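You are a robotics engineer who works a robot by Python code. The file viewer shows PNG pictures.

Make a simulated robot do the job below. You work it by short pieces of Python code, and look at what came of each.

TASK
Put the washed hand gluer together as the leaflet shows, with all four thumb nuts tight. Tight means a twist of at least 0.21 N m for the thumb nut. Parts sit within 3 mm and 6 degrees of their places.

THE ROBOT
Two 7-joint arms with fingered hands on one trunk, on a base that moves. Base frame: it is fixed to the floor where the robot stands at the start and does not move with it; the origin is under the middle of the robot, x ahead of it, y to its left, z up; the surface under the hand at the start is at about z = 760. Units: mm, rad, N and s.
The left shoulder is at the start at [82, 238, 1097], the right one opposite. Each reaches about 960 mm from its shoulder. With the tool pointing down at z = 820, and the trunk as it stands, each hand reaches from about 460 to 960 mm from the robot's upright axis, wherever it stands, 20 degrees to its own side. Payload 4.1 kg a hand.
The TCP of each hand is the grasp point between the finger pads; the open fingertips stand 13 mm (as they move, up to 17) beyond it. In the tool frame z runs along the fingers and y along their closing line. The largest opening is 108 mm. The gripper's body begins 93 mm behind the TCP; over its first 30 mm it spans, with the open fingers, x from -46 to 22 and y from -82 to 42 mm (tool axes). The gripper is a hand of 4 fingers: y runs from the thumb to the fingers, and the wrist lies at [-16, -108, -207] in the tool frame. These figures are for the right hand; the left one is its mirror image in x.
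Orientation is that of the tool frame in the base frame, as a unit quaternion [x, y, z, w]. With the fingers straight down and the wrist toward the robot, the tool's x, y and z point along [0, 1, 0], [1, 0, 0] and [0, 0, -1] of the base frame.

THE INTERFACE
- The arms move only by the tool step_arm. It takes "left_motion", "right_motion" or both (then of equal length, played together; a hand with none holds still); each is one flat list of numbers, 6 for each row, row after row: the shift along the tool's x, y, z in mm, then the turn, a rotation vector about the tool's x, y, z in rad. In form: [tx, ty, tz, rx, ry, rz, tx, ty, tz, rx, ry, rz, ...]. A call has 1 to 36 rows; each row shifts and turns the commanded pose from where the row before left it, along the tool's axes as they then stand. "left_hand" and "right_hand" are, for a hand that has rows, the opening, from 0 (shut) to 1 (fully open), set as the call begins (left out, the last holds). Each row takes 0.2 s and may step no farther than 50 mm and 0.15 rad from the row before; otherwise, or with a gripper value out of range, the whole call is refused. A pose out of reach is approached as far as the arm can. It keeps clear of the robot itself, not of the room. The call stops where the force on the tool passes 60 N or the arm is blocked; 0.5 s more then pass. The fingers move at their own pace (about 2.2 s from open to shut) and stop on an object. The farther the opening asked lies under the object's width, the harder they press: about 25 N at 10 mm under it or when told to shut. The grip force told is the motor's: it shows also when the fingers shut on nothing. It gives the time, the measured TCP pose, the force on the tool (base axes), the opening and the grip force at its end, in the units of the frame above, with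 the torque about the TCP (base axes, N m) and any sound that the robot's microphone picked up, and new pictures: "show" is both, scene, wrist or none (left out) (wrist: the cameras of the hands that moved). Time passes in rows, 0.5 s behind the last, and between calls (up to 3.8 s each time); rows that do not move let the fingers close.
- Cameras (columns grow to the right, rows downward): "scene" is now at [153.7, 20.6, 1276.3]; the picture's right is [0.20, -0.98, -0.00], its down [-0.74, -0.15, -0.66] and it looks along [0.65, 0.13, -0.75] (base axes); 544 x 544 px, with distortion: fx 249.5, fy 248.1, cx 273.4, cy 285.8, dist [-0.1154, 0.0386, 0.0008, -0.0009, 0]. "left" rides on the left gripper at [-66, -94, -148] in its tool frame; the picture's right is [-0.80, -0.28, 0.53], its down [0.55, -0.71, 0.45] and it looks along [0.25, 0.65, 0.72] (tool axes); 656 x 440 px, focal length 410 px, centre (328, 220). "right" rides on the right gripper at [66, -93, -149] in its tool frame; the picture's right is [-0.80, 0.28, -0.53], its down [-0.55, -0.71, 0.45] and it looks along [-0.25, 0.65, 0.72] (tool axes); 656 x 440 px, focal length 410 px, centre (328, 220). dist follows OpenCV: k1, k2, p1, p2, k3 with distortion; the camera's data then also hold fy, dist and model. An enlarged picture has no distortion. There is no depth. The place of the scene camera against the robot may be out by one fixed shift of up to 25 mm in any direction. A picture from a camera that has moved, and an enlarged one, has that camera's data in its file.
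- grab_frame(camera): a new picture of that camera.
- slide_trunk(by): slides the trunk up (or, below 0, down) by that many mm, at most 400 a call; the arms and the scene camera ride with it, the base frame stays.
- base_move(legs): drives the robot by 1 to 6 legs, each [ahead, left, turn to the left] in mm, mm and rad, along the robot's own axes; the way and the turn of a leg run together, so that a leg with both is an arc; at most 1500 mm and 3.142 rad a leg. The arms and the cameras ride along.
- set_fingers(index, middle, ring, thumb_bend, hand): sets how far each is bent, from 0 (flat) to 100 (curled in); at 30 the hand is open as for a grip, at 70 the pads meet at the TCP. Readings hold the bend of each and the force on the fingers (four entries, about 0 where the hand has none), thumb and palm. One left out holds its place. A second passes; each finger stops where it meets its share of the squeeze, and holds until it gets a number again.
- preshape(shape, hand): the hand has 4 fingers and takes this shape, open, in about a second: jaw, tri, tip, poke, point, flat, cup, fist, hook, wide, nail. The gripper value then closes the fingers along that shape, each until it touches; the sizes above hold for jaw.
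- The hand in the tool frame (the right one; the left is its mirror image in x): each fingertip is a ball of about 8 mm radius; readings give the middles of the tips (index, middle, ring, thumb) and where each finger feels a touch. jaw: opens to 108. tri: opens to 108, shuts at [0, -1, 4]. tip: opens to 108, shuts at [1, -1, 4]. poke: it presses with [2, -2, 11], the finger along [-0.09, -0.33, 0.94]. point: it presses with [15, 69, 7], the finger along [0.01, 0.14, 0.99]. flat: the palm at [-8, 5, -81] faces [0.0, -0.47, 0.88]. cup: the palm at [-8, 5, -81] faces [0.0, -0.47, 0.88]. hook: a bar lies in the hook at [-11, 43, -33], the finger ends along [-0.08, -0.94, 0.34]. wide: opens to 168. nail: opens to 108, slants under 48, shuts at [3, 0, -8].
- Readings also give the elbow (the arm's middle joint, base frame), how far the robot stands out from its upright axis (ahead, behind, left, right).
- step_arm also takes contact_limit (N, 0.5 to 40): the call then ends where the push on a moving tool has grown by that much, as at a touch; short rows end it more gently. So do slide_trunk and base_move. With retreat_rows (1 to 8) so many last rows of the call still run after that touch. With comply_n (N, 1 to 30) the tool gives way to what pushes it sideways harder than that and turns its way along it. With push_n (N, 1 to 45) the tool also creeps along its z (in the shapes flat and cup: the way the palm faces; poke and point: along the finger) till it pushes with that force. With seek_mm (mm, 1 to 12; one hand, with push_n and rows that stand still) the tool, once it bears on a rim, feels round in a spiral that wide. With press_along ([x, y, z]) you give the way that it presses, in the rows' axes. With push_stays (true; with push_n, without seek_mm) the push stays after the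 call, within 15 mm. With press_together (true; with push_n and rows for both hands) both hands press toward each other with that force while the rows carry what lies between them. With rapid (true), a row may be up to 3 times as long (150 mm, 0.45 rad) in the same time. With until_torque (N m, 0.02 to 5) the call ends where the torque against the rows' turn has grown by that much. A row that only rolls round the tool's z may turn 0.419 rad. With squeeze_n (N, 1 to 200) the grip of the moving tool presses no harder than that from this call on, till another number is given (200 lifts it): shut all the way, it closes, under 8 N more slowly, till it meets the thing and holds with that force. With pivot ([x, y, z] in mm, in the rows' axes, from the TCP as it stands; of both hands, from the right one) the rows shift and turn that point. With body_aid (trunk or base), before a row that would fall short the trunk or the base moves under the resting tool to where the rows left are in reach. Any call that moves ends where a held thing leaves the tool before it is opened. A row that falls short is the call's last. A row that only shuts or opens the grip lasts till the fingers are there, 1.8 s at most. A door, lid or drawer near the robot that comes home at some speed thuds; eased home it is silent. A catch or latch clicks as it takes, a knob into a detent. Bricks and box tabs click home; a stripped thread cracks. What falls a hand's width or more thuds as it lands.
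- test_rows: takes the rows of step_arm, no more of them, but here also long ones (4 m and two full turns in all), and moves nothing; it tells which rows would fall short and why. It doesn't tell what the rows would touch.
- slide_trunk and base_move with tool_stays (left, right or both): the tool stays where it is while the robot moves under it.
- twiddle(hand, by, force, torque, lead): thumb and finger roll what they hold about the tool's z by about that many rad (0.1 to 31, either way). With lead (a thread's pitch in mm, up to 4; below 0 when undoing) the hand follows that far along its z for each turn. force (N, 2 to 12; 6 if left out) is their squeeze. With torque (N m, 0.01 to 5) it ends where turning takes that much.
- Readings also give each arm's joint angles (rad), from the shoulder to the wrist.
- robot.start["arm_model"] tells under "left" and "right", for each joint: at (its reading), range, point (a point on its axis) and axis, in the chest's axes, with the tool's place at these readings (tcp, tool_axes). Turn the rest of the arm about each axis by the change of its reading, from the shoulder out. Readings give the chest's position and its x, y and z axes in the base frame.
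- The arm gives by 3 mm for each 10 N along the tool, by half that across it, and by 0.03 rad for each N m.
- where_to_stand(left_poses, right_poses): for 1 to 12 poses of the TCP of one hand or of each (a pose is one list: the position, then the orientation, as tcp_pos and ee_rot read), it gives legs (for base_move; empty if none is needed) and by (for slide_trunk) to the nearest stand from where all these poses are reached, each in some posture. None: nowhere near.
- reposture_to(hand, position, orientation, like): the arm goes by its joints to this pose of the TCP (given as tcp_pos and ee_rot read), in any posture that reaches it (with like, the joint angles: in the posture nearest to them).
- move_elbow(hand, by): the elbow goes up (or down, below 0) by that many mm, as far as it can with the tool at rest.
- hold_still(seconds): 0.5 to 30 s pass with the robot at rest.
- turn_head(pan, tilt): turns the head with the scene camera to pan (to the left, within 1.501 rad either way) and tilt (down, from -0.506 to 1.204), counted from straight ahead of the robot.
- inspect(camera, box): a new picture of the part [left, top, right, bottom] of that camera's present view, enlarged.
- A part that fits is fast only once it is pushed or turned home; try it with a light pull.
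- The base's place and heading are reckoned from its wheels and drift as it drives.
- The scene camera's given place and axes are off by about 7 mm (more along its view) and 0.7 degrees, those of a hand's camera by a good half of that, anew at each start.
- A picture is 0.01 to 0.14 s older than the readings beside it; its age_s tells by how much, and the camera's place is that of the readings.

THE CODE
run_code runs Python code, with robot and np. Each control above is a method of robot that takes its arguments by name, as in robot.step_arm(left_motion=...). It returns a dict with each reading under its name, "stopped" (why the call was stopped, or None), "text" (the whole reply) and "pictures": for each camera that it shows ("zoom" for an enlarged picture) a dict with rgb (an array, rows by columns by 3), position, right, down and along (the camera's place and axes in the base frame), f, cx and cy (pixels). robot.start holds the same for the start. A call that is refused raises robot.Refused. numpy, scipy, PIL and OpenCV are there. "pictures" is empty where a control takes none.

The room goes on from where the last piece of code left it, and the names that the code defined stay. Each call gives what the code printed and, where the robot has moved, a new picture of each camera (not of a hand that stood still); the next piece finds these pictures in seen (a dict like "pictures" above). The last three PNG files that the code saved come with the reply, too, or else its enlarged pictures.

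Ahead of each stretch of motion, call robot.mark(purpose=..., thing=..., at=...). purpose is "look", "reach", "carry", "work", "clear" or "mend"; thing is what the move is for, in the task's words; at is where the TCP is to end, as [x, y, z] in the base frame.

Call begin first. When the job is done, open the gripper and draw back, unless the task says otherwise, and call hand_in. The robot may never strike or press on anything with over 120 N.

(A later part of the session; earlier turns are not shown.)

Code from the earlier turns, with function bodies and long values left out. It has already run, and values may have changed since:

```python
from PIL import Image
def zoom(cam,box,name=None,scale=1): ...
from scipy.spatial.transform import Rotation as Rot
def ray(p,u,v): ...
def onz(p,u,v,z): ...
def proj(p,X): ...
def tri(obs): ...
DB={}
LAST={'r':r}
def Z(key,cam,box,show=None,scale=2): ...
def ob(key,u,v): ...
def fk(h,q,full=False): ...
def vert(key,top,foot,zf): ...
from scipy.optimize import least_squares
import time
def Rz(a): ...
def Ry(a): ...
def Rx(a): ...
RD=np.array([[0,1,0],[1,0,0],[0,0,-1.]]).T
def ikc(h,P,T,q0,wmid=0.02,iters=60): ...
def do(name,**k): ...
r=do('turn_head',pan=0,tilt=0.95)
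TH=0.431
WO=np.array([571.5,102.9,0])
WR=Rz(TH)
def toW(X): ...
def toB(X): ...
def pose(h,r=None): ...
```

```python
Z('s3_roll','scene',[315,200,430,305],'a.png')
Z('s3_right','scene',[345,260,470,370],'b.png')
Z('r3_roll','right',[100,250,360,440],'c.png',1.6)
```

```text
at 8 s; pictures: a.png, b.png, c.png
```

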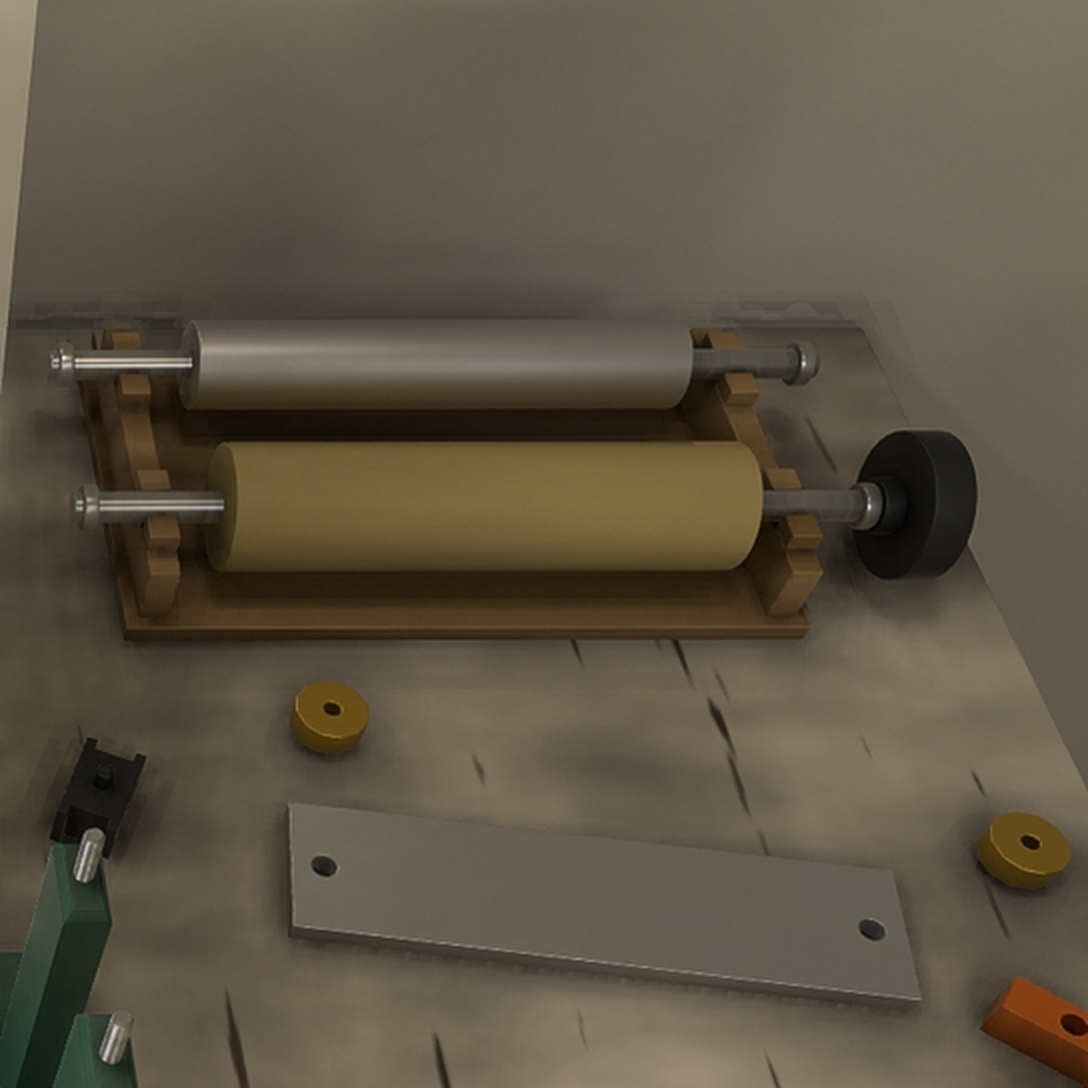

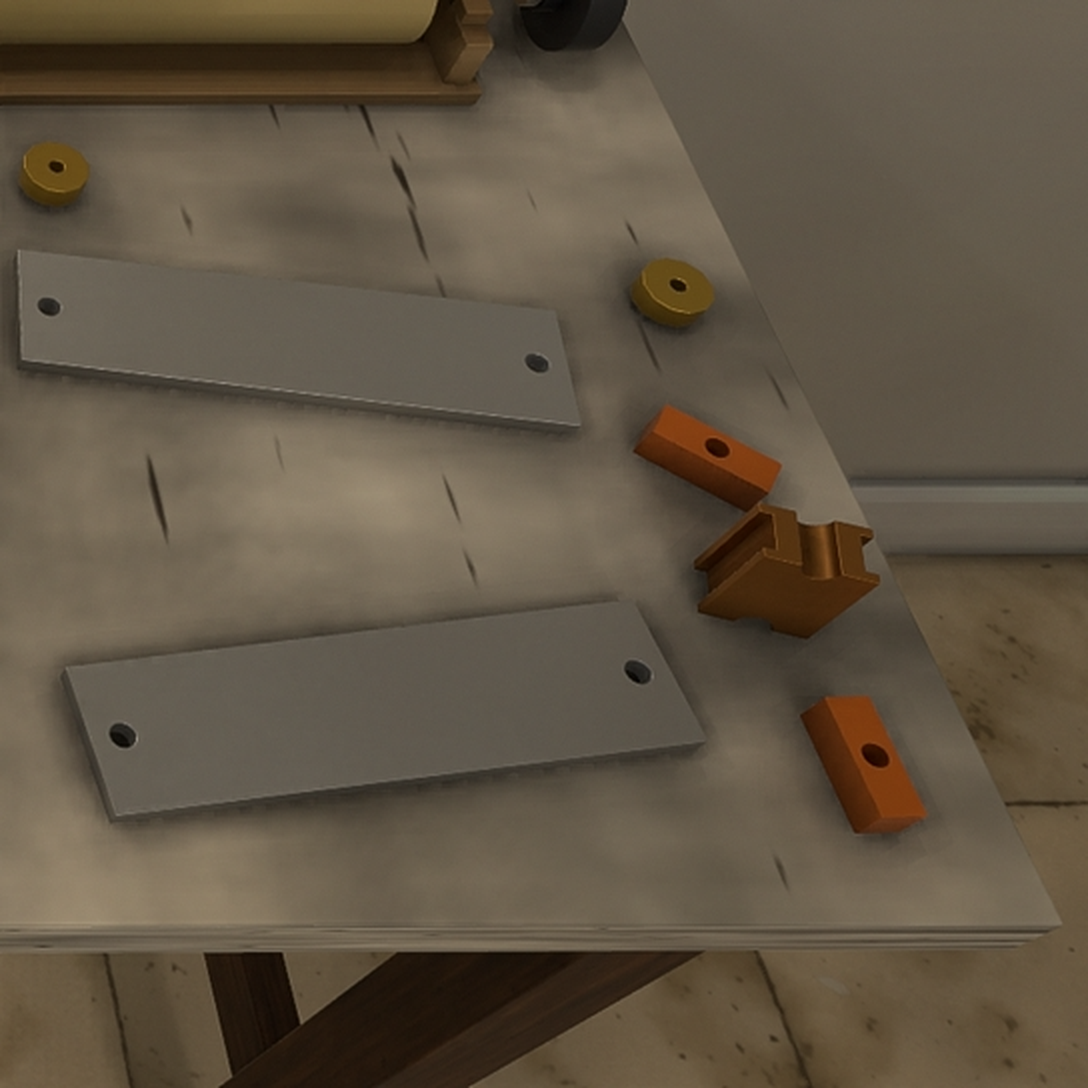

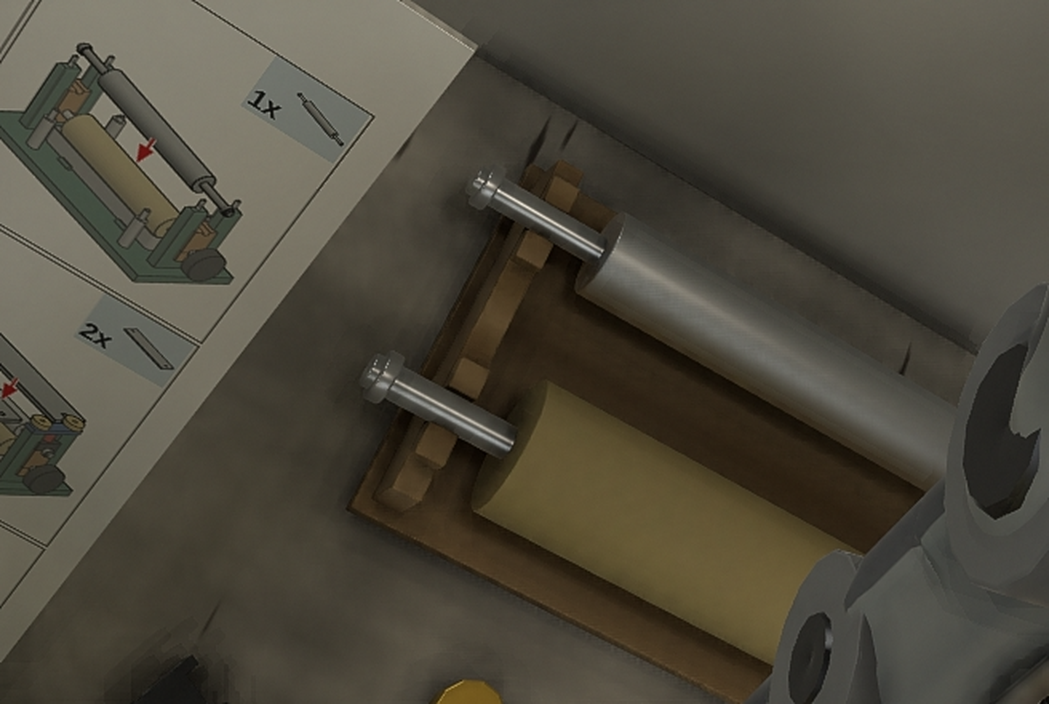

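```python
OBS=[]
def add(key,**k):
    for n,(u,v) in k.items():
        OBS[:]=[o for o in OBS if not(o[0]==key and o[1]==n)];OBS.append((key,n,u,v))
GP0=dict(gx=0,gy=0,gyaw=0,zt=760,zb=772,su=130,sv=30,sz=915,pu=97,pv=60,pzf=847,pzb=835,ph=7,po=43,pi=16,pcz=892,bz=792,sbz=895,shz=828)
GK=list(GP0)
def gpt(n,g):
    t=n.split('_')
    if t[0] not in('stud','pin','pfoot','pcham','bridge','pifoot','picham','sfoot','psh'):return None
    sl=1 if t[1][0]=='L' else -1;sa=1 if t[1][1]=='B' else -1
    so=(1 if t[1][2]=='o' else -1) if len(t[1])>2 else 0
    X={'stud':(g['sv'],g['su'],g['sz']),'sfoot':(g['sv'],g['su'],g['sbz']),'pin':(g['pv'],g['pu'],g['pzb'] if sa>0 else g['pzf']),'psh':(g['pv'],g['pu'],g['shz']),
       'pfoot':(g['po'],g['su']+so*g['ph'],g['zb']),'pifoot':(g['pi'],g['su']+so*g['ph'],g['zb']),'pcham':(g['po'],g['su']+so*g['ph'],g['pcz']),
       'picham':(g['pi'],g['su']+so*g['ph'],g['pcz']),'bridge':(g['pi'],g['su']+so*g['ph'],g['bz'])}[t[0]]
    c,s=np.cos(g['gyaw']),np.sin(g['gyaw']);a,l=sa*X[0],sl*X[1]
    return np.array([g['gx']+c*a-s*l,g['gy']+s*a+c*l,X[2]])
CAL=dict(scene=np.zeros(6),left=np.zeros(6),right=np.zeros(6),shift=np.zeros(3),drift=np.zeros(3))
def camW(p,cal=None):
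    cal=cal or CAL;c=cal[p['cam']]
    M=np.array([p['right'],p['down'],p['along']],float).T;U,_,Vt=np.linalg.svd(M);M=U@Vt
    o=np.array(p['position'],float)+M@c[3:];M=M@Rot.from_rotvec(c[:3]).as_matrix()
    hd=p['state']['robot x, y, heading'][2]
    if p['cam']=='scene':o=o+Rz(hd)@cal['shift']
    if hd<.2:
        d=cal['drift'];o=Rz(d[2])@o+[d[0],d[1],0];M=Rz(d[2])@M
    q=dict(p);M=WR.T@M;q.update(position=toW(o),right=M[:,0],down=M[:,1],along=M[:,2]);return q
def W(key,u,v):
    p,a,b=ob(key,u,v);return camW(p),a,b
def Wz(key,u,v,z):return onz(*W(key,u,v),z)
G=dict(GP0);PTS={};ZH={}
def bundle(verbose=True):
    global G
    names=sorted({o[1] for o in OBS if gpt(o[1],G) is None});keys=sorted({o[0] for o in OBS})
    for n in names:
        if n not in PTS:
            oo=[o for o in OBS if o[1]==n]
            PTS[n]=tri([W(o[0],o[2],o[3]) for o in oo])[0] if len(oo)>1 else Wz(oo[0][0],oo[0][2],oo[0][3],770)
    x0=np.r_[CAL['scene'],CAL['left'],CAL['right'],CAL['shift'],CAL['drift'],[G[k] for k in GK],np.ravel([PTS[n] for n in names])]
    def un(x):
        cal=dict(scene=x[:6],left=x[6:12],right=x[12:18],shift=x[18:21],drift=x[21:24]);g=dict(zip(GK,x[24:24+len(GK)]))
        return cal,g,dict(zip(names,x[24+len(GK):].reshape(-1,3)))
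    cache={}
    def res(x,raw=False):
        cal,g,P=un(x);kk=x[:24].tobytes()
        if kk not in cache:
            if len(cache)>40:cache.clear()
            cache[kk]={k:camW(DB[k],cal) for k in keys}
        cams=cache[kk];out=[]
        for k,n,u,v in OBS:
            X=P[n] if n in P else gpt(n,g);c=cams[k];_,a,b=ob(k,u,v)
            d=(X-c['position'])@c['along'];e=(proj(c,X)-[a,b])*d/c['f']
            old=DB[k]['state']['robot x, y, heading'][2]<.2
            out.append(e if raw else e/(0.6 if old else 0.35))
        if raw:return out
        pr=[cal['scene'][:3]/.009,cal['scene'][3:]/[4,4,7],cal['left'][:3]/.005,cal['left'][3:]/[2.5,2.5,4],cal['right'][:3]/.005,cal['right'][3:]/[2.5,2.5,4],cal['shift']/12,cal['drift']/[6,6,.015],[(g[k]-GP0[k])/(6 if k=='zt' else 40) for k in GK]]
        pr.append([(P[n][2]-g['zt']-ZH[n])/.3 for n in names if n in ZH])
        pr.append([(P[n][2]-780)/200 for n in names])
        return np.concatenate(out+[np.ravel(a) for a in pr])
    s=least_squares(res,x0,x_scale='jac',loss='soft_l1',f_scale=2,max_nfev=25)
    cal,g,P=un(s.x);CAL.update({k:v.copy() for k,v in cal.items()});G=g;PTS.update(P)
    if verbose:
        for k,v in CAL.items():print(k,np.round(v*( [1e3]*3+[1]*3 if len(v)==6 else ([1,1,1e3] if k=='drift' else 1)),2))
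        print({k:round(float(v),4 if k=='gyaw' else 1) for k,v in G.items()})
        e=res(s.x,True);print('rms',np.sqrt(np.mean(np.square(e))))
        for o,a in zip(OBS,e):
            if np.abs(a).max()>.9:print('  off',o,a)
add('s1_gl',stud_LB=(614,106),stud_LF=(540,292),pin_LB=(673,340),pin_LF=(568,686),pfoot_LFo=(244,703),pfoot_LFi=(301,733),pcham_LFo=(440,397),pcham_LFi=(508,425),baseBL=(329,325))
add('s1_gr',pin_RB=(777,132),pin_RF=(842,590),pfoot_RBi=(741,400),pifoot_RBi=(743,501),pfoot_RFi=(746,740),pfoot_RFo=(831,787),bridge_RBi=(813,472),blackR=(1014,120))
add('l0_a',stud_LB=(887,176),pin_LB=(861,113),baseBL=(626,383),pcham_LBo=(789,232),picham_LBo=(967,311),picham_LBi=(1018,253),pfoot_LBo=(833,423),pifoot_LBo=(967,497),leafBL=(131,651))
add('s1_left',leafBL=(626,570),blackL=(659,694),red1=(350,634),b1a=(259,793),b1b=(418,790),b2a=(535,957),b2b=(693,925))
add('s3_gl',stud_LB=(231,151),stud_LF=(187,423),pin_LB=(498,256),pin_LF=(441,733),pfoot_LFo=(278,825),pfoot_LFi=(345,825),pcham_LFo=(166,549),pcham_LFi=(243,549),picham_LBo=(208,285),picham_LBi=(282,285),pfoot_LBi=(385,476),bridge_LBi=(362,541),b2b=(25,709),psh_LB=(503,277),psh_LF=(454,778))
add('s3_gr',stud_RB=(832,149),stud_RF=(876,420),pin_RB=(572,254),pin_RF=(627,731),pfoot_RFi=(729,822),pfoot_RFo=(798,821),pcham_RFo=(901,546),pcham_RFi=(825,546),picham_RBo=(859,281),picham_RBi=(788,281),pfoot_RBi=(689,473),bridge_RBi=(713,538),blackR=(849,54),psh_RB=(567,274),psh_RF=(615,776))
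add('s3_tray',blackL=(894,886),red1=(435,1011),leafBL=(820,687),low1FL=(626,236),low1BL=(647,189),low1FLb=(645,277))
add('l3_blk',low1FL=(398,487),low1BL=(376,433),low1FLb=(429,520))
add('l3_tray',blackL=(841,413),leafBL=(558,264))
add('s3_small',blackL=(760,309),red1=(268,445),b1a=(218,781),b1b=(466,638),b2a=(710,808),b2b=(918,632),leafBL=(683,98))
add('r0_a',blackR=(185,361),nut1=(379,348),nut2=(732,506),p1a=(336,457),p1b=(647,547),rackFL=(256,263))
add('s3_roll',blackR=(104,769),nut1=(332,708),nut2=(1030,842),p1a=(323,866),p1b=(872,929),rackFL=(124,639),yelL=(77,504),silL=(54,361))
add('s3_right',nut1=(56,166),nut2=(678,285),p1a=(48,306),p1b=(537,362))
add('r3_roll',rackFL=(346,510),yelL=(368,379),silL=(474,187))
ZH.update(low1FLb=0,rackFL=0)
t0=time.time();bundle();print(time.time()-t0)
for n,v in PTS.items():print(n,v)
```

```text
scene [ 1.05  0.03  0.09 -0.91  1.71 -2.66]
left [ 1.71  1.19 -1.74 -0.71 -0.79 -2.79]
right [ 3.95 -1.11  1.19 -0.49  0.02  2.89]
shift [-10.19   1.49  -3.93]
drift [ 1.21 -1.79 -3.6 ]
{'gx': -15.4, 'gy': 2.1, 'gyaw': -0.003, 'zt': 758.5, 'zb': 772.2, 'su': 135.3, 'sv': 30.2, 'sz': 915.5, 'pu': 96.0, 'pv': 59.1, 'pzf': 848.8, 'pzb': 836.9, 'ph': 7.0, 'po': 42.9, 'pi': 15.3, 'pcz': 892.0, 'bz': 791.2, 'sbz': 895.0, 'shz': 829.3}
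rms 0.2462158672559808
  off ('l0_a', 'picham_LBi', 1018, 253) [ 0.07 -1.15]
4.088921785354614
b1a [-63.82 361.57 764.5 ]
b1b [-27.52 313.44 764.08]
b2a [-71.55 245.87 765.32]
b2b [-26.28 205.81 763.73]
baseBL [ 68.65 161.02 770.74]
blackL [ 54.87 254.94 780.12]
blackR [ 141.01 -176.12  781.18]
leafBL [135.58 297.38 760.21]
low1BL [324.79 388.81 777.13]
low1FL [306.93 391.4  774.73]
low1FLb [304.06 390.7  758.47]
nut1 [ 177.11 -268.78  771.84]
nut2 [ 112.6  -509.21  772.56]
p1a [ 109.98 -254.78  763.49]
p1b [  78.72 -442.86  767.44]
rackFL [ 223.72 -198.9   758.48]
red1 [ 19.52 369.69 775.21]
silL [ 332.88 -176.57  805.23]
yelL [ 253.14 -176.37  804.  ]
at 8 s; pictures: none, as the robot has not moved
```

```python
def F(key,cam):
    p=robot.grab_frame(camera=cam)['pictures'][cam];p['cam']=cam;p['scale']=1;p['state']={k:v for k,v in LAST['r'].items() if k not in('pictures','text')};DB[key]=p;return p
F('s3','scene');F('l3','left');F('r3','right')
print('leaf TL',tri([W('s3',169.5,185),W('l3',385.5,122.5)]))
print('leaf TR',tri([W('s3',319.5,187.5),W('r3',217,262)]))
print('leaf BR',Wz('s3_gr',629,193,760))
print('sill R top',tri([W('s3',264,151),W('r3',166,35)]),tri([W('s3',262,162),W('r3',126,81)]))
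print('wall',Wz('s3_tray',358,64,759),Wz('s3_roll',862,327,759),Wz('l3_blk',10,445,759))
print('front',Wz('s3_right',1062,924,759),Wz('s3',88,361,759))
print('tall L',Wz('l3_blk',561,258,759))
for h in('left','right'):print(pose(h))
Z('t','scene',[320,0,470,165],'a.png');Z('t','scene',[0,90,140,230],'b.png');Z('t','scene',[150,100,290,240],'c.png')
```

```text
leaf TL (array([ 280.9 ,  288.4 , 1026.52]), [0.4038797249402853, 0.4038797249406315])
leaf TR (array([ 264.14, -130.3 , 1024.16]), [1.911156903401724, 1.9111569034017262])
leaf BR [ 114.08 -122.06  760.  ]
sill R top (array([ 434.17,   28.42, 1051.77]), [7.3415020745985595, 7.341502074598408]) (array([ 362.61,   27.78, 1046.52]), [0.005765229250768839, 0.005765229250820734])
wall [407.1  515.35 759.  ] [ 404.88 -551.92  759.  ] [406.55 495.24 759.  ]
front [-142.75 -549.08  759.  ] [-137.03  513.96  759.  ]
tall L [352.29 324.01 759.  ]
(array([  49.91,  355.56, 1162.  ]), array([[ 0.01,  1.  , -0.  ],
       [ 1.  , -0.01, -0.  ],
       [-0.  , -0.  , -1.  ]]))
(array([ 172.93, -159.86, 1211.7 ]), array([[ 0.01,  1.  , -0.  ],
       [ 1.  , -0.01, -0.  ],
       [-0.  , -0.  , -1.  ]]))
at 8 s; pictures: a.png, b.png, c.png
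```

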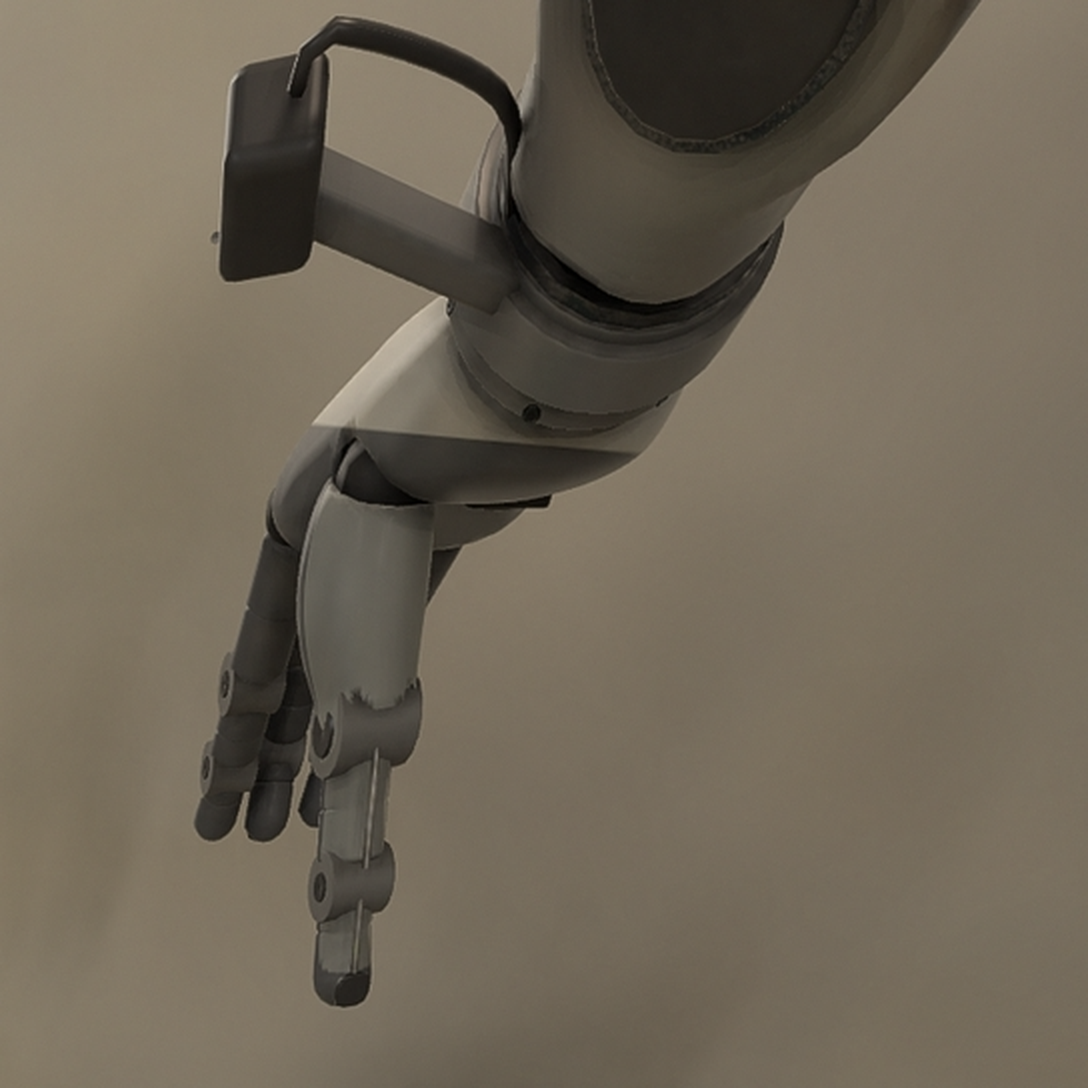

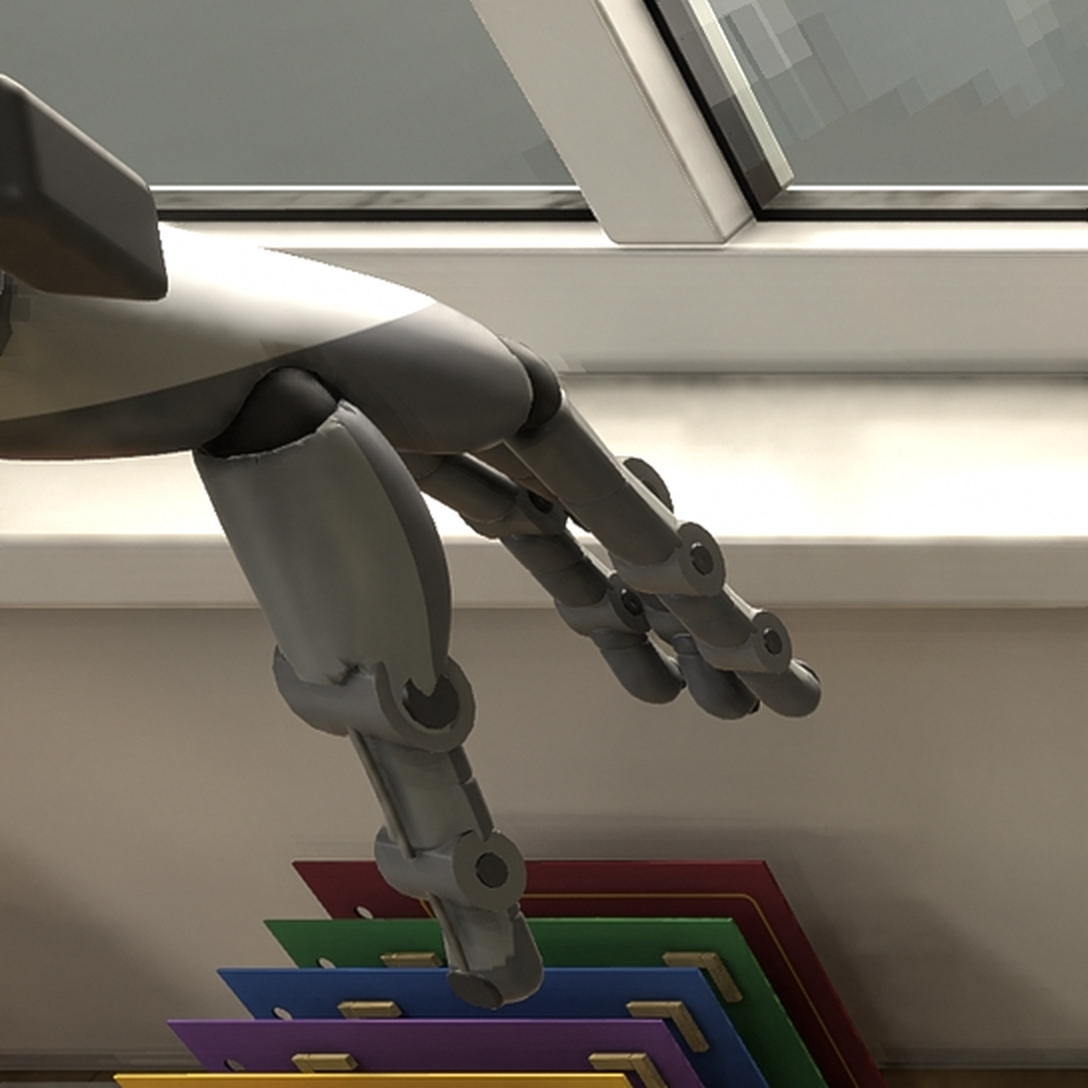

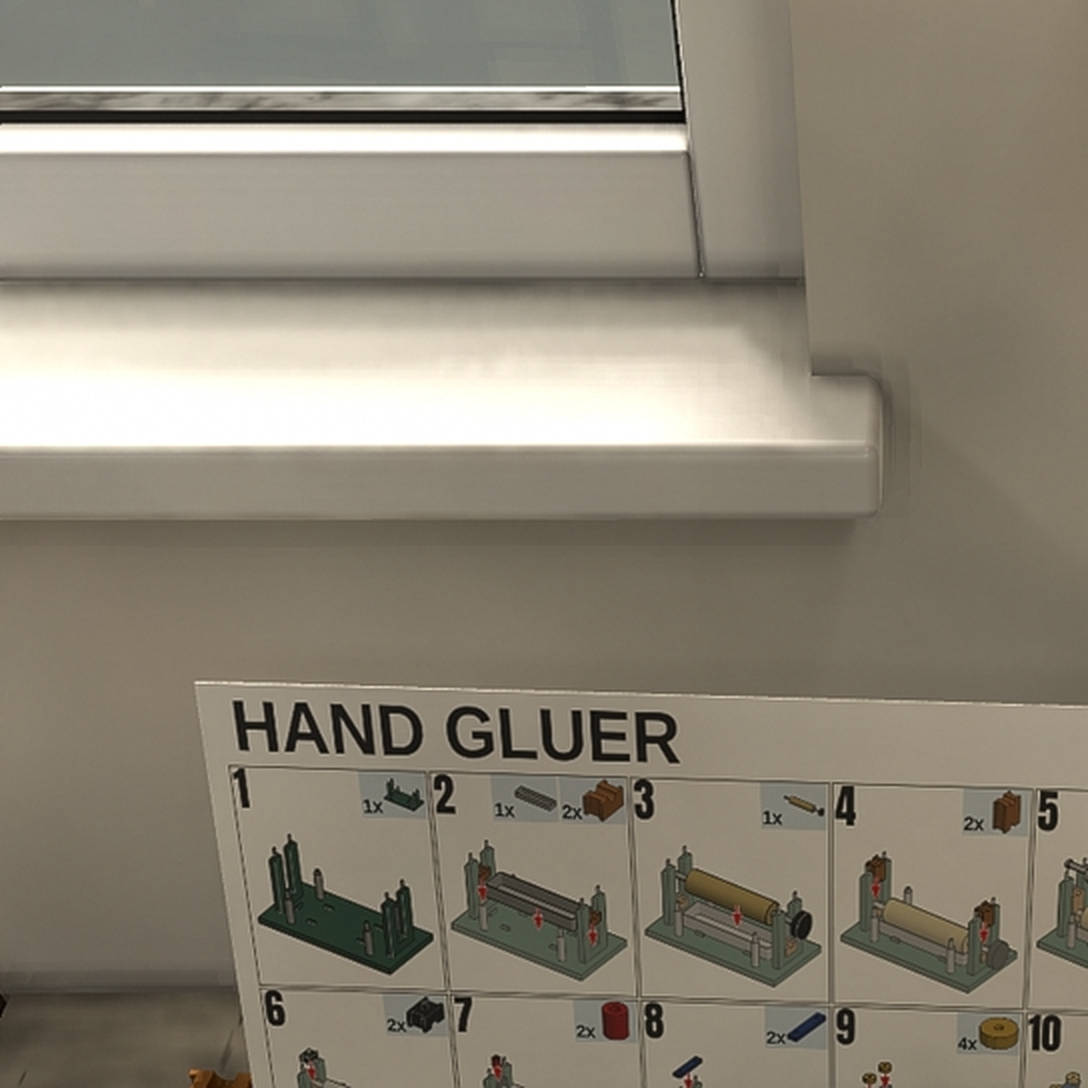

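```python
from scipy.interpolate import CubicSpline,PchipInterpolator
from scipy.spatial.transform import RotationSpline,Slerp
def ori(yaw=0,side=0,back=0):
    # yaw about vertical; side>0: wrist leans to tool +x ; back>0: wrist leans to tool -y (degrees)
    return Rz(np.radians(yaw))@RD@Ry(np.radians(-side))@Rx(np.radians(-back))
def ang(A,B):return np.linalg.norm(Rot.from_matrix(A.T@B).as_rotvec())
def plan(h,wps,v=40,w=.12,start=None,n=None,ease=True,vend=None):
    P0,T0=start or pose(h)
    Ps=[P0]+[np.array(p,float) for p,_ in wps];Ts=[T0]
    for _,T in wps:Ts.append(Ts[-1] if T is None else T)
    d=[max(np.linalg.norm(Ps[i+1]-Ps[i])/v,ang(Ts[i],Ts[i+1])/w,1e-3) for i in range(len(wps))];s=np.r_[0,np.cumsum(d)]
    fp=PchipInterpolator(s,np.array(Ps));fr=Slerp(s,Rot.from_matrix(np.array(Ts)))
    ss=np.linspace(0,s[-1],400);pp=fp(ss);rr=fr(ss)
    c=np.r_[0,np.cumsum(np.maximum(np.maximum(np.linalg.norm(np.diff(pp,axis=0),axis=1)/v,(rr[:-1].inv()*rr[1:]).magnitude()/w),1e-9))]
    L=c[-1];N=n or max(1,int(np.ceil(L+(1.6 if ease and L>1.5 else 0))))
    wt=np.ones(N)
    if ease and N>=4:wt[0]=.45;wt[1]=.85;wt[-1]=.35;wt[-2]=.75
    t=np.interp(np.cumsum(wt)/wt.sum()*L,c,ss)
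    return [(P0,T0)]+[(fp(x),fr(min(x,s[-1])).as_matrix()) for x in t]
def rows(pl):
    out=[]
    for (p,T),(q,U) in zip(pl[:-1],pl[1:]):out+=list(T.T@(q-p))+list(Rot.from_matrix(T.T@U).as_rotvec())
    return [float(x) for x in out]
def st(h,r=None):
    r=r or LAST['r'];p,T=pose(h,r)
    print(h,'t',r['t'],'P',p,'F',WR.T@np.array(r[h+'_wrist_force']),'M',WR.T@np.array(r[h+'_moment']),'w',r[h+'_width'],'grip',r[h+'_finger_force'],'ff',r[h+'_finger forces'])
    print('   q',r[h+'_joint angles'],'elbow',toW(r[h+'_elbow']),'chest z',r['chest position'][2])
    for k in r:
        if 'sound' in k or 'touch' in k or 'heard' in k:print('  ',k,r[k])
def test(h,pl):
    print(len(pl)-1,'rows:',robot.test_rows(**{h+'_motion':rows(pl)})['text'])
def mark(purpose,thing,P):robot.mark(purpose=purpose,thing=thing,at=[round(float(x),1) for x in toB(P)])
KNOWN=None
def run(h,pl,grip=None,extra=0,**k):
    k[h+'_motion']=rows(pl)+[0.]*6*extra
    if grip is not None:k[h+'_hand']=float(grip)
    r=do('step_arm',**k);st(h,r);p,T=pose(h)
    print('   err',p-pl[-1][0],'rot deg',np.degrees(Rot.from_matrix(T@pl[-1][1].T).as_rotvec()))
    odd=[l for l in r['text'].split('\n') if not(l.startswith(('left_','right_','t:','trunk travel','robot x','stands out','chest ','head pan')))]
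    if odd:print('   ',odd)
    return r
print(ori(0,40)[:,2],ori(0,0,20)[:,2])
pl=plan('left',[((190,420,1020),ori(-3,28)),((295,400,865),ori(-5,40))])
test('left',pl)
for p,T in pl:print(p,'cam',p+T@[-66,-94,-148],'wrist',p+T@[16,-108,-207],'tip',p+T@[-9,61,4])
```

```text
[ 0.   -0.64 -0.77] [ 0.34  0.   -0.94]
12 rows: every row is in reach
left fingertips at the last pose, as now bent (base frame): [[733.0, 601.0, 870.0], [729.0, 615.0, 857.0], [723.0, 631.0, 849.0], [614.0, 573.0, 861.0]]
[  49.91  355.56 1162.  ] cam [ -44.11  290.63 1310.46] wrist [ -57.26  372.86 1369.33] tip [ 110.83  346.07 1157.81]
[  61.58  363.88 1152.19] cam [ -32.51  304.87 1303.05] wrist [ -45.34  389.3  1358.81] tip [ 122.46  354.04 1148.31]
[  83.52  378.72 1132.84] cam [ -10.65  331.27 1287.68] wrist [ -22.84  419.56 1337.26] tip [ 144.33  368.24 1129.59]
[ 109.22  394.26 1108.6 ] cam [  15.06  361.05 1267.11] wrist [   3.64  453.37 1308.92] tip [ 169.94  383.07 1106.16]
[ 134.81  406.96 1082.67] cam [  40.78  388.66 1243.66] wrist [  30.17  484.41 1277.15] tip [ 195.43  395.13 1081.13]
[ 160.2   415.87 1055.04] cam [  66.43  413.04 1217.19] wrist [  56.67  511.52 1241.86] tip [ 220.73  403.45 1054.47]
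[ 185.15  419.88 1025.91] cam [  91.77  432.85 1187.8 ] wrist [  82.86  533.27 1203.25] tip [ 245.57  406.96 1026.39]
[209.17 419.83 995.7 ] cam [ 116.4   442.22 1156.91] wrist [ 108.29  543.39 1166.94] tip [269.5  406.5  996.71]
[232.01 418.63 964.61] cam [ 139.92  448.71 1124.96] wrist [ 132.56  550.28 1130.59] tip [292.24 404.92 966.03]
[253.66 415.57 932.82] cam [ 162.29  453.16 1091.99] wrist [ 155.67  554.92 1093.28] tip [313.8  401.49 934.65]
[274.08 409.9  900.57] cam [ 183.46  454.79 1058.27] wrist [ 177.55  556.56 1055.31] tip [334.12 395.5  902.82]
[288.53 403.6  876.3 ] cam [ 198.49  453.78 1032.73] wrist [ 193.09  555.44 1026.65] tip [348.5  388.96 878.87]
[295. 400. 865.] cam [ 205.24  452.6  1020.8 ] wrist [ 200.08  554.17 1013.29] tip [354.94 385.25 867.72]
at 8 s; pictures: scene
```

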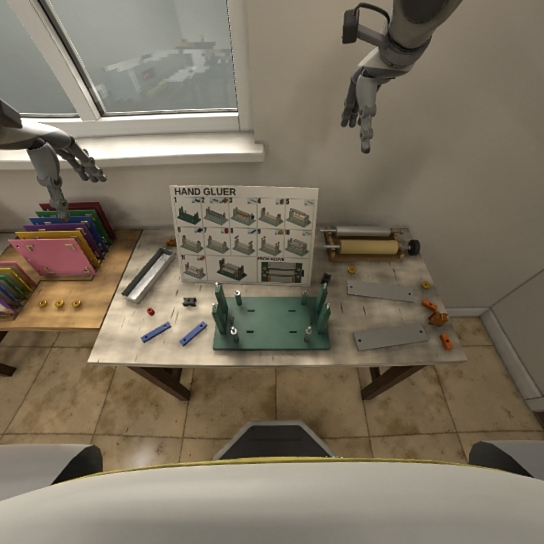

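```python
def vertW(key,top,foot,zf):
    Fp=Wz(key,*foot,zf);o,d=ray(*W(key,*top));s=((Fp-o)[:2]@d[:2])/(d[:2]@d[:2]);return Fp,o+s*d
print('pink',vertW('s3',(72,240),(95,279),770),'red',vertW('s3',(97,203),(114,237),770))
mark('reach','low bearing block',pl[-1][0])
r=run('left',pl,grip=0.46)
print(r['left_fingertips'],r['left_bend'])
F('l4','left');F('s4','scene');
```

```text
pink (array([143.35, 603.36, 770.  ]), array([163.23, 586.03, 934.59])) red (array([349.5 , 614.48, 770.  ]), array([359.66, 602.57, 921.53]))
left t 11.5 P [296.01 400.79 868.2 ] F [0.08 0.41 0.2 ] M [0.04 0.01 0.01] w 49.9 grip 0.0 ff [0.0, 0.1, 0.0, 0.1, 0.0, 0.1]
   q [0.766, 0.675, -0.087, 0.819, 1.408, -1.155, -0.155] elbow [-125.67  432.34 1063.3 ] chest z 1241.5
   err [1.01 0.79 3.2 ] rot deg [ 0.13 -0.04  0.06]
    ["left joints allow a turn about the tool's z of: [0.175, -1.571]"]
[[-9.1, 33.3, 3.6], [9.6, 31.2, 4.0], [27.2, 34.0, -0.5], [3.1, -32.4, 3.8]] [51.0, 52.0, 51.0, 52.0]
at 12 s; pictures: scene, left
```

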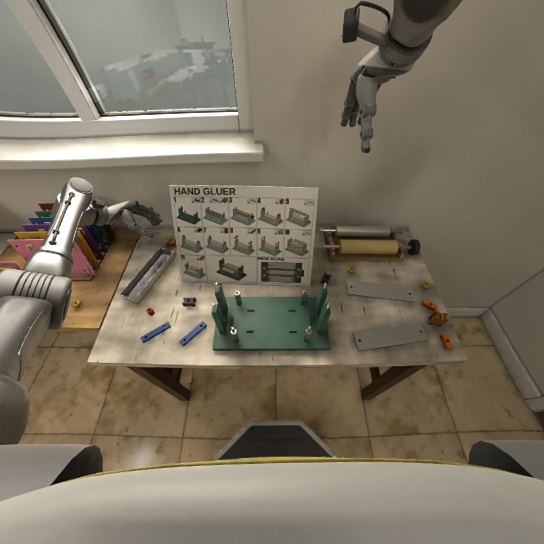

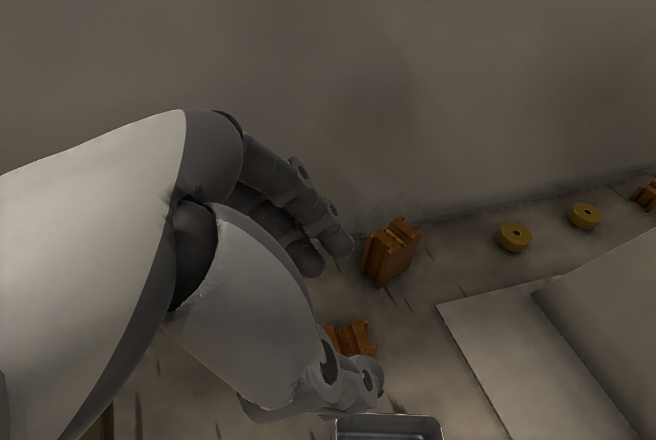

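```python
print(pose('left',do('hold_still',seconds=0.5)) if False else '')
Z('l4_far','left',[480,140,656,280],'a.png',1.6)
Z('l4_blk','left',[300,200,460,380],'b.png',1.6)
Z('s4_hand','scene',[90,180,190,280],'c.png')
for n,(u,v,z) in dict(nutA=(517,233,770),nutB=(586,211,770),low2=(645,205,760),standBL=(436,305,761),standB=(570,273,761),wall=(610,185,759),leafedge=(531,293,765)).items():print(n,Wz('l4',u,v,z))
```

```text
nutA [367.16 173.7  770.  ]
nutB [371.68  81.96 770.  ]
low2 [367.    -8.26 760.  ]
standBL [327.75 283.04 761.  ]
standB [319.47 148.93 761.  ]
wall [404.45   2.14 759.  ]
leafedge [311.59 202.7  765.  ]
at 12 s; pictures: a.png, b.png, c.png
```

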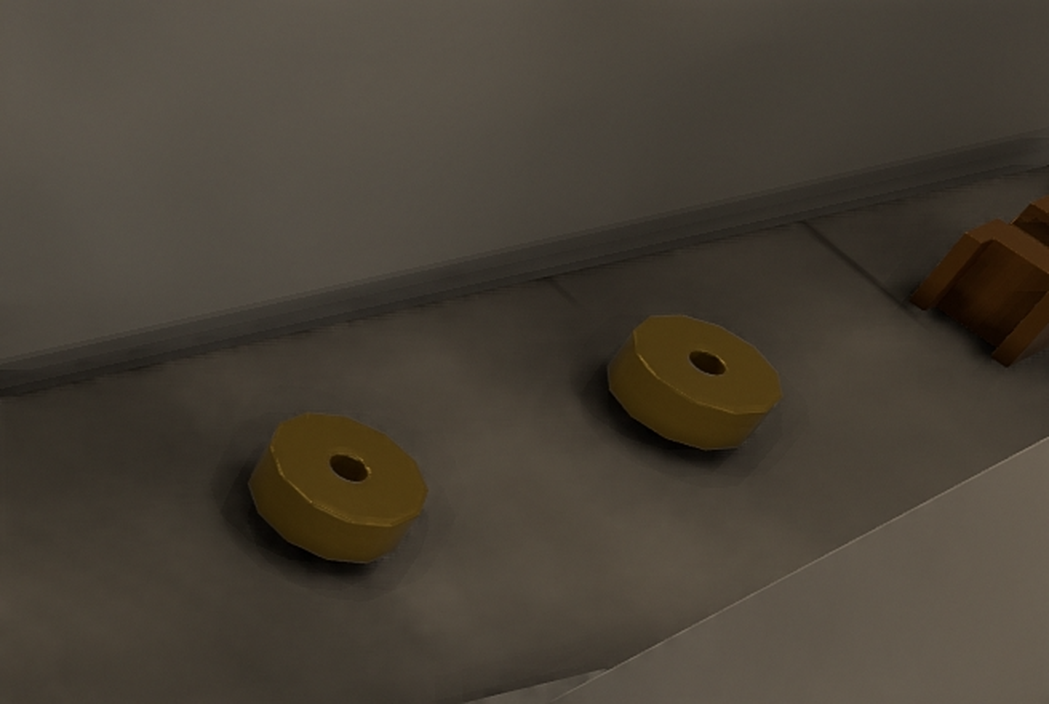

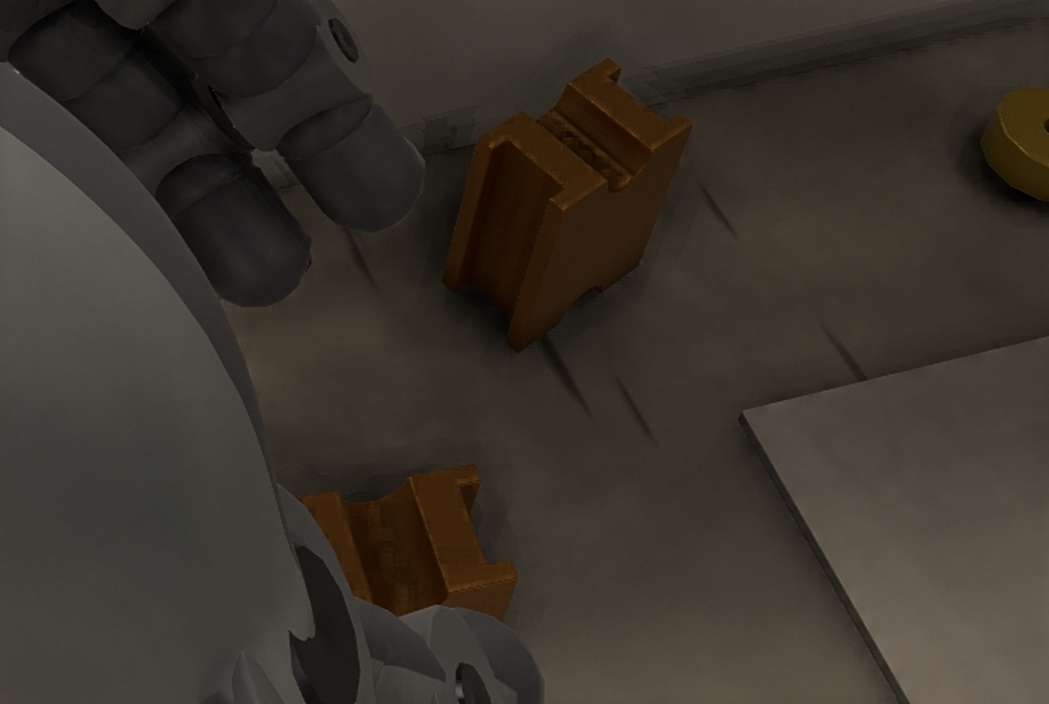

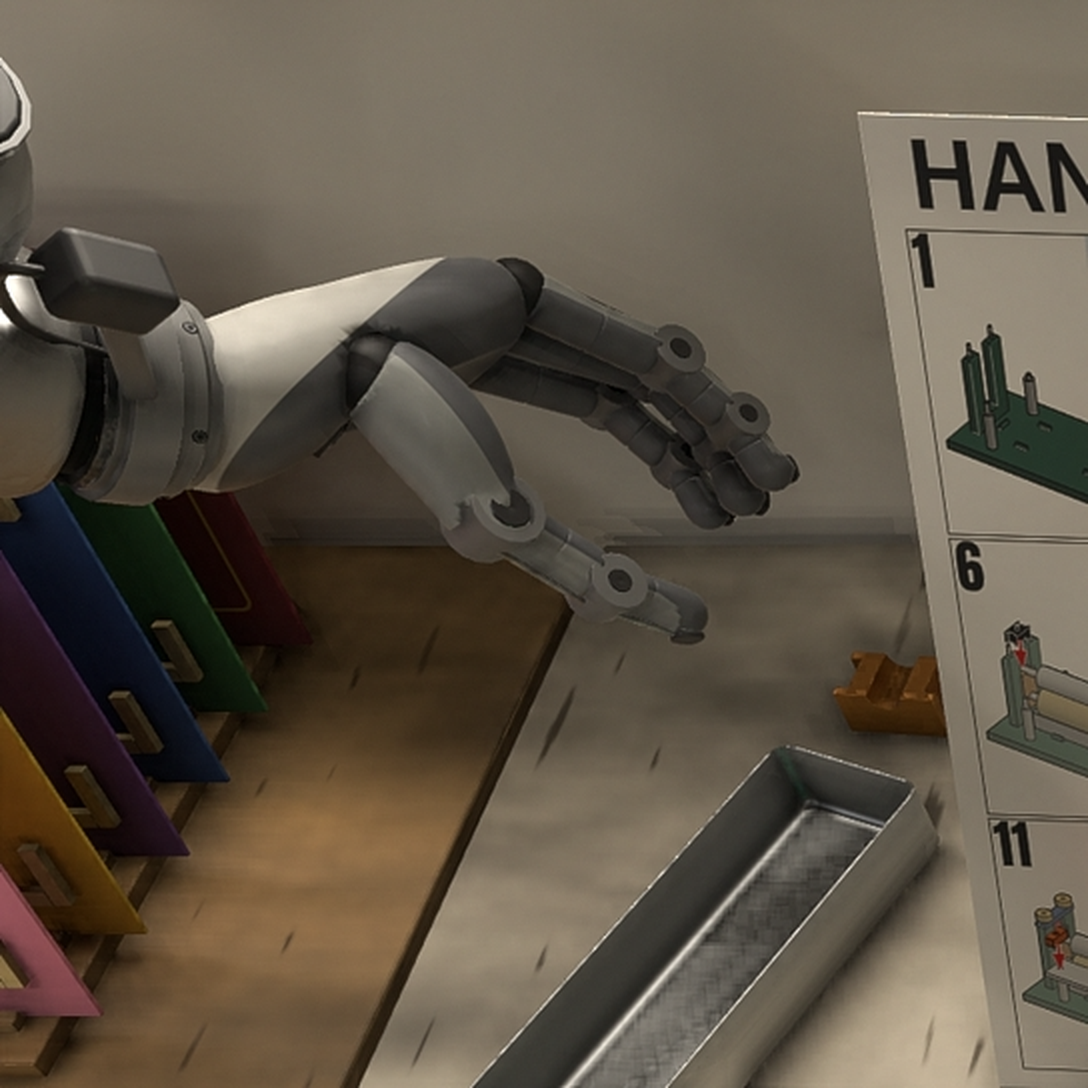

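```python
rr=robot.grab_frame(camera='left');print(rr.keys(),rr['text'])
MOUNT={}
for h,k in(('left','l3'),('right','r3')):
    p=DB[k];s=p['state'];T=Rot.from_quat(s[h+'_ee_rot']).as_matrix()
    MOUNT[h]=(T.T@(p['position']-np.array(s[h+'_tcp_pos'])),T.T@np.array([p['right'],p['down'],p['along']]).T);print(MOUNT[h][0],np.round(MOUNT[h][1]*1000))
def toolof(p):
    M=np.array([p['right'],p['down'],p['along']]).T;o,Mm=MOUNT[p['cam']];T=Rot.from_matrix(M@Mm.T).as_matrix()
    return toW(p['position']-T@o),WR.T@T
print(toolof(DB['l4_blk'])[0],pose('left')[0])
from PIL import ImageDraw
def overlay(key,lines,name,pts=(),crop=None,gain=1.0,up=None):
    p=DB[key];c=camW(p);s=up or p['scale']
    im=Image.fromarray(np.clip(p['rgb']*float(gain),0,255).astype('uint8'));im=im.resize((int(im.width*s),int(im.height*s)),Image.LANCZOS);d=ImageDraw.Draw(im)
    f=lambda X:tuple((proj(c,X)+.5)*s-.5)
    for L in lines:d.line([f(X) for X in L],fill=(0,255,255),width=1)
    for X in pts:
        u,v=f(X);d.line([(u-6,v),(u+6,v)],fill=(255,0,255));d.line([(u,v-6),(u,v+6)],fill=(255,0,255))
    if crop:im=im.crop(crop)
    if name:im.save(name)
    return im
def box(c,T,L,Wd,H):
    V=lambda i,j,k:np.array(c)+T@[i*L/2,j*Wd/2,k*H]
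    return [[V(-1,-1,k),V(1,-1,k),V(1,1,k),V(-1,1,k),V(-1,-1,k)] for k in(0,1)]+[[V(i,j,0),V(i,j,1)] for i in(-1,1) for j in(-1,1)]
def circ(c,r,T=np.eye(3)):return [[np.array(c)+T@[r*np.cos(t),r*np.sin(t),0] for t in np.linspace(0,2*np.pi,33)]]
def tile(ims,name,cols=2):
    w=max(i.width for i in ims);h=max(i.height for i in ims);n=(len(ims)+cols-1)//cols
    o=Image.new('RGB',(w*cols,h*n))
    for k,i in enumerate(ims):o.paste(i,((k%cols)*w,(k//cols)*h))
    o.save(name)
for n,o in dict(lowFRt=[W('l3_blk',523,419),W('l4_blk',516,578)],lowBRt=[W('l3_blk',497,364),W('l4_blk',473,465)],tallFLb=[W('l3_blk',561,258),W('l4_blk',517,352)],tallFLt=[W('l3_blk',494,179),W('l4_blk',555,203)],tallBRt=[W('l3_blk',538,42),W('l4_blk',609,59)]).items():print(n,tri(o))
print(Wz('l3_blk',429,520,759),Wz('l3_blk',552,455,759),Wz('l3_blk',527,402,759))
print([Wz('l4_blk',u,v,759) for u,v in[(443,283),(517,352),(639,265)]])
def vis(key,name,gain=1.0,crop=None,up=None):return overlay(key,[],name,crop=crop,gain=gain,up=up)
vis('l4_blk','a.png',2.0);vis('l3_blk','b.png',1.8)
```

```text
dict_keys(['stopped', 'text', 'taken', 'pictures']) taken
[ -66.97  -92.14 -147.75] [[-798.  549.  250.]
 [-281. -706.  650.]
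 [ 533.  448.  717.]]
[  63.95  -94.34 -148.12] [[-798. -550. -248.]
 [ 285. -706.  649.]
 [-531.  447.  720.]]
[292.76 399.84 867.53] [296.01 400.79 868.2 ]
lowFRt (array([300.82, 352.23, 781.94]), [0.7897578042425493, 0.7897578042424576])
lowBRt (array([321.04, 350.67, 781.93]), [2.0898949567819423, 2.089894956782044])
tallFLb (array([350.74, 323.4 , 763.98]), [1.6757815940048477, 1.675781594004979])
tallFLt (array([351.98, 324.47, 808.79]), [2.02651374153297, 2.0265137415329564])
tallBRt (array([383.09, 295.89, 807.71]), [2.0293110158432275, 2.029311015843367])
[303.74 390.63 759.  ] [300.46 353.36 759.  ] [318.65 352.   759.  ]
[array([375.94, 327.57, 759.  ]), array([355.44, 320.12, 759.  ]), array([367.87, 284.27, 759.  ])]
at 12 s; pictures: a.png, b.png
```

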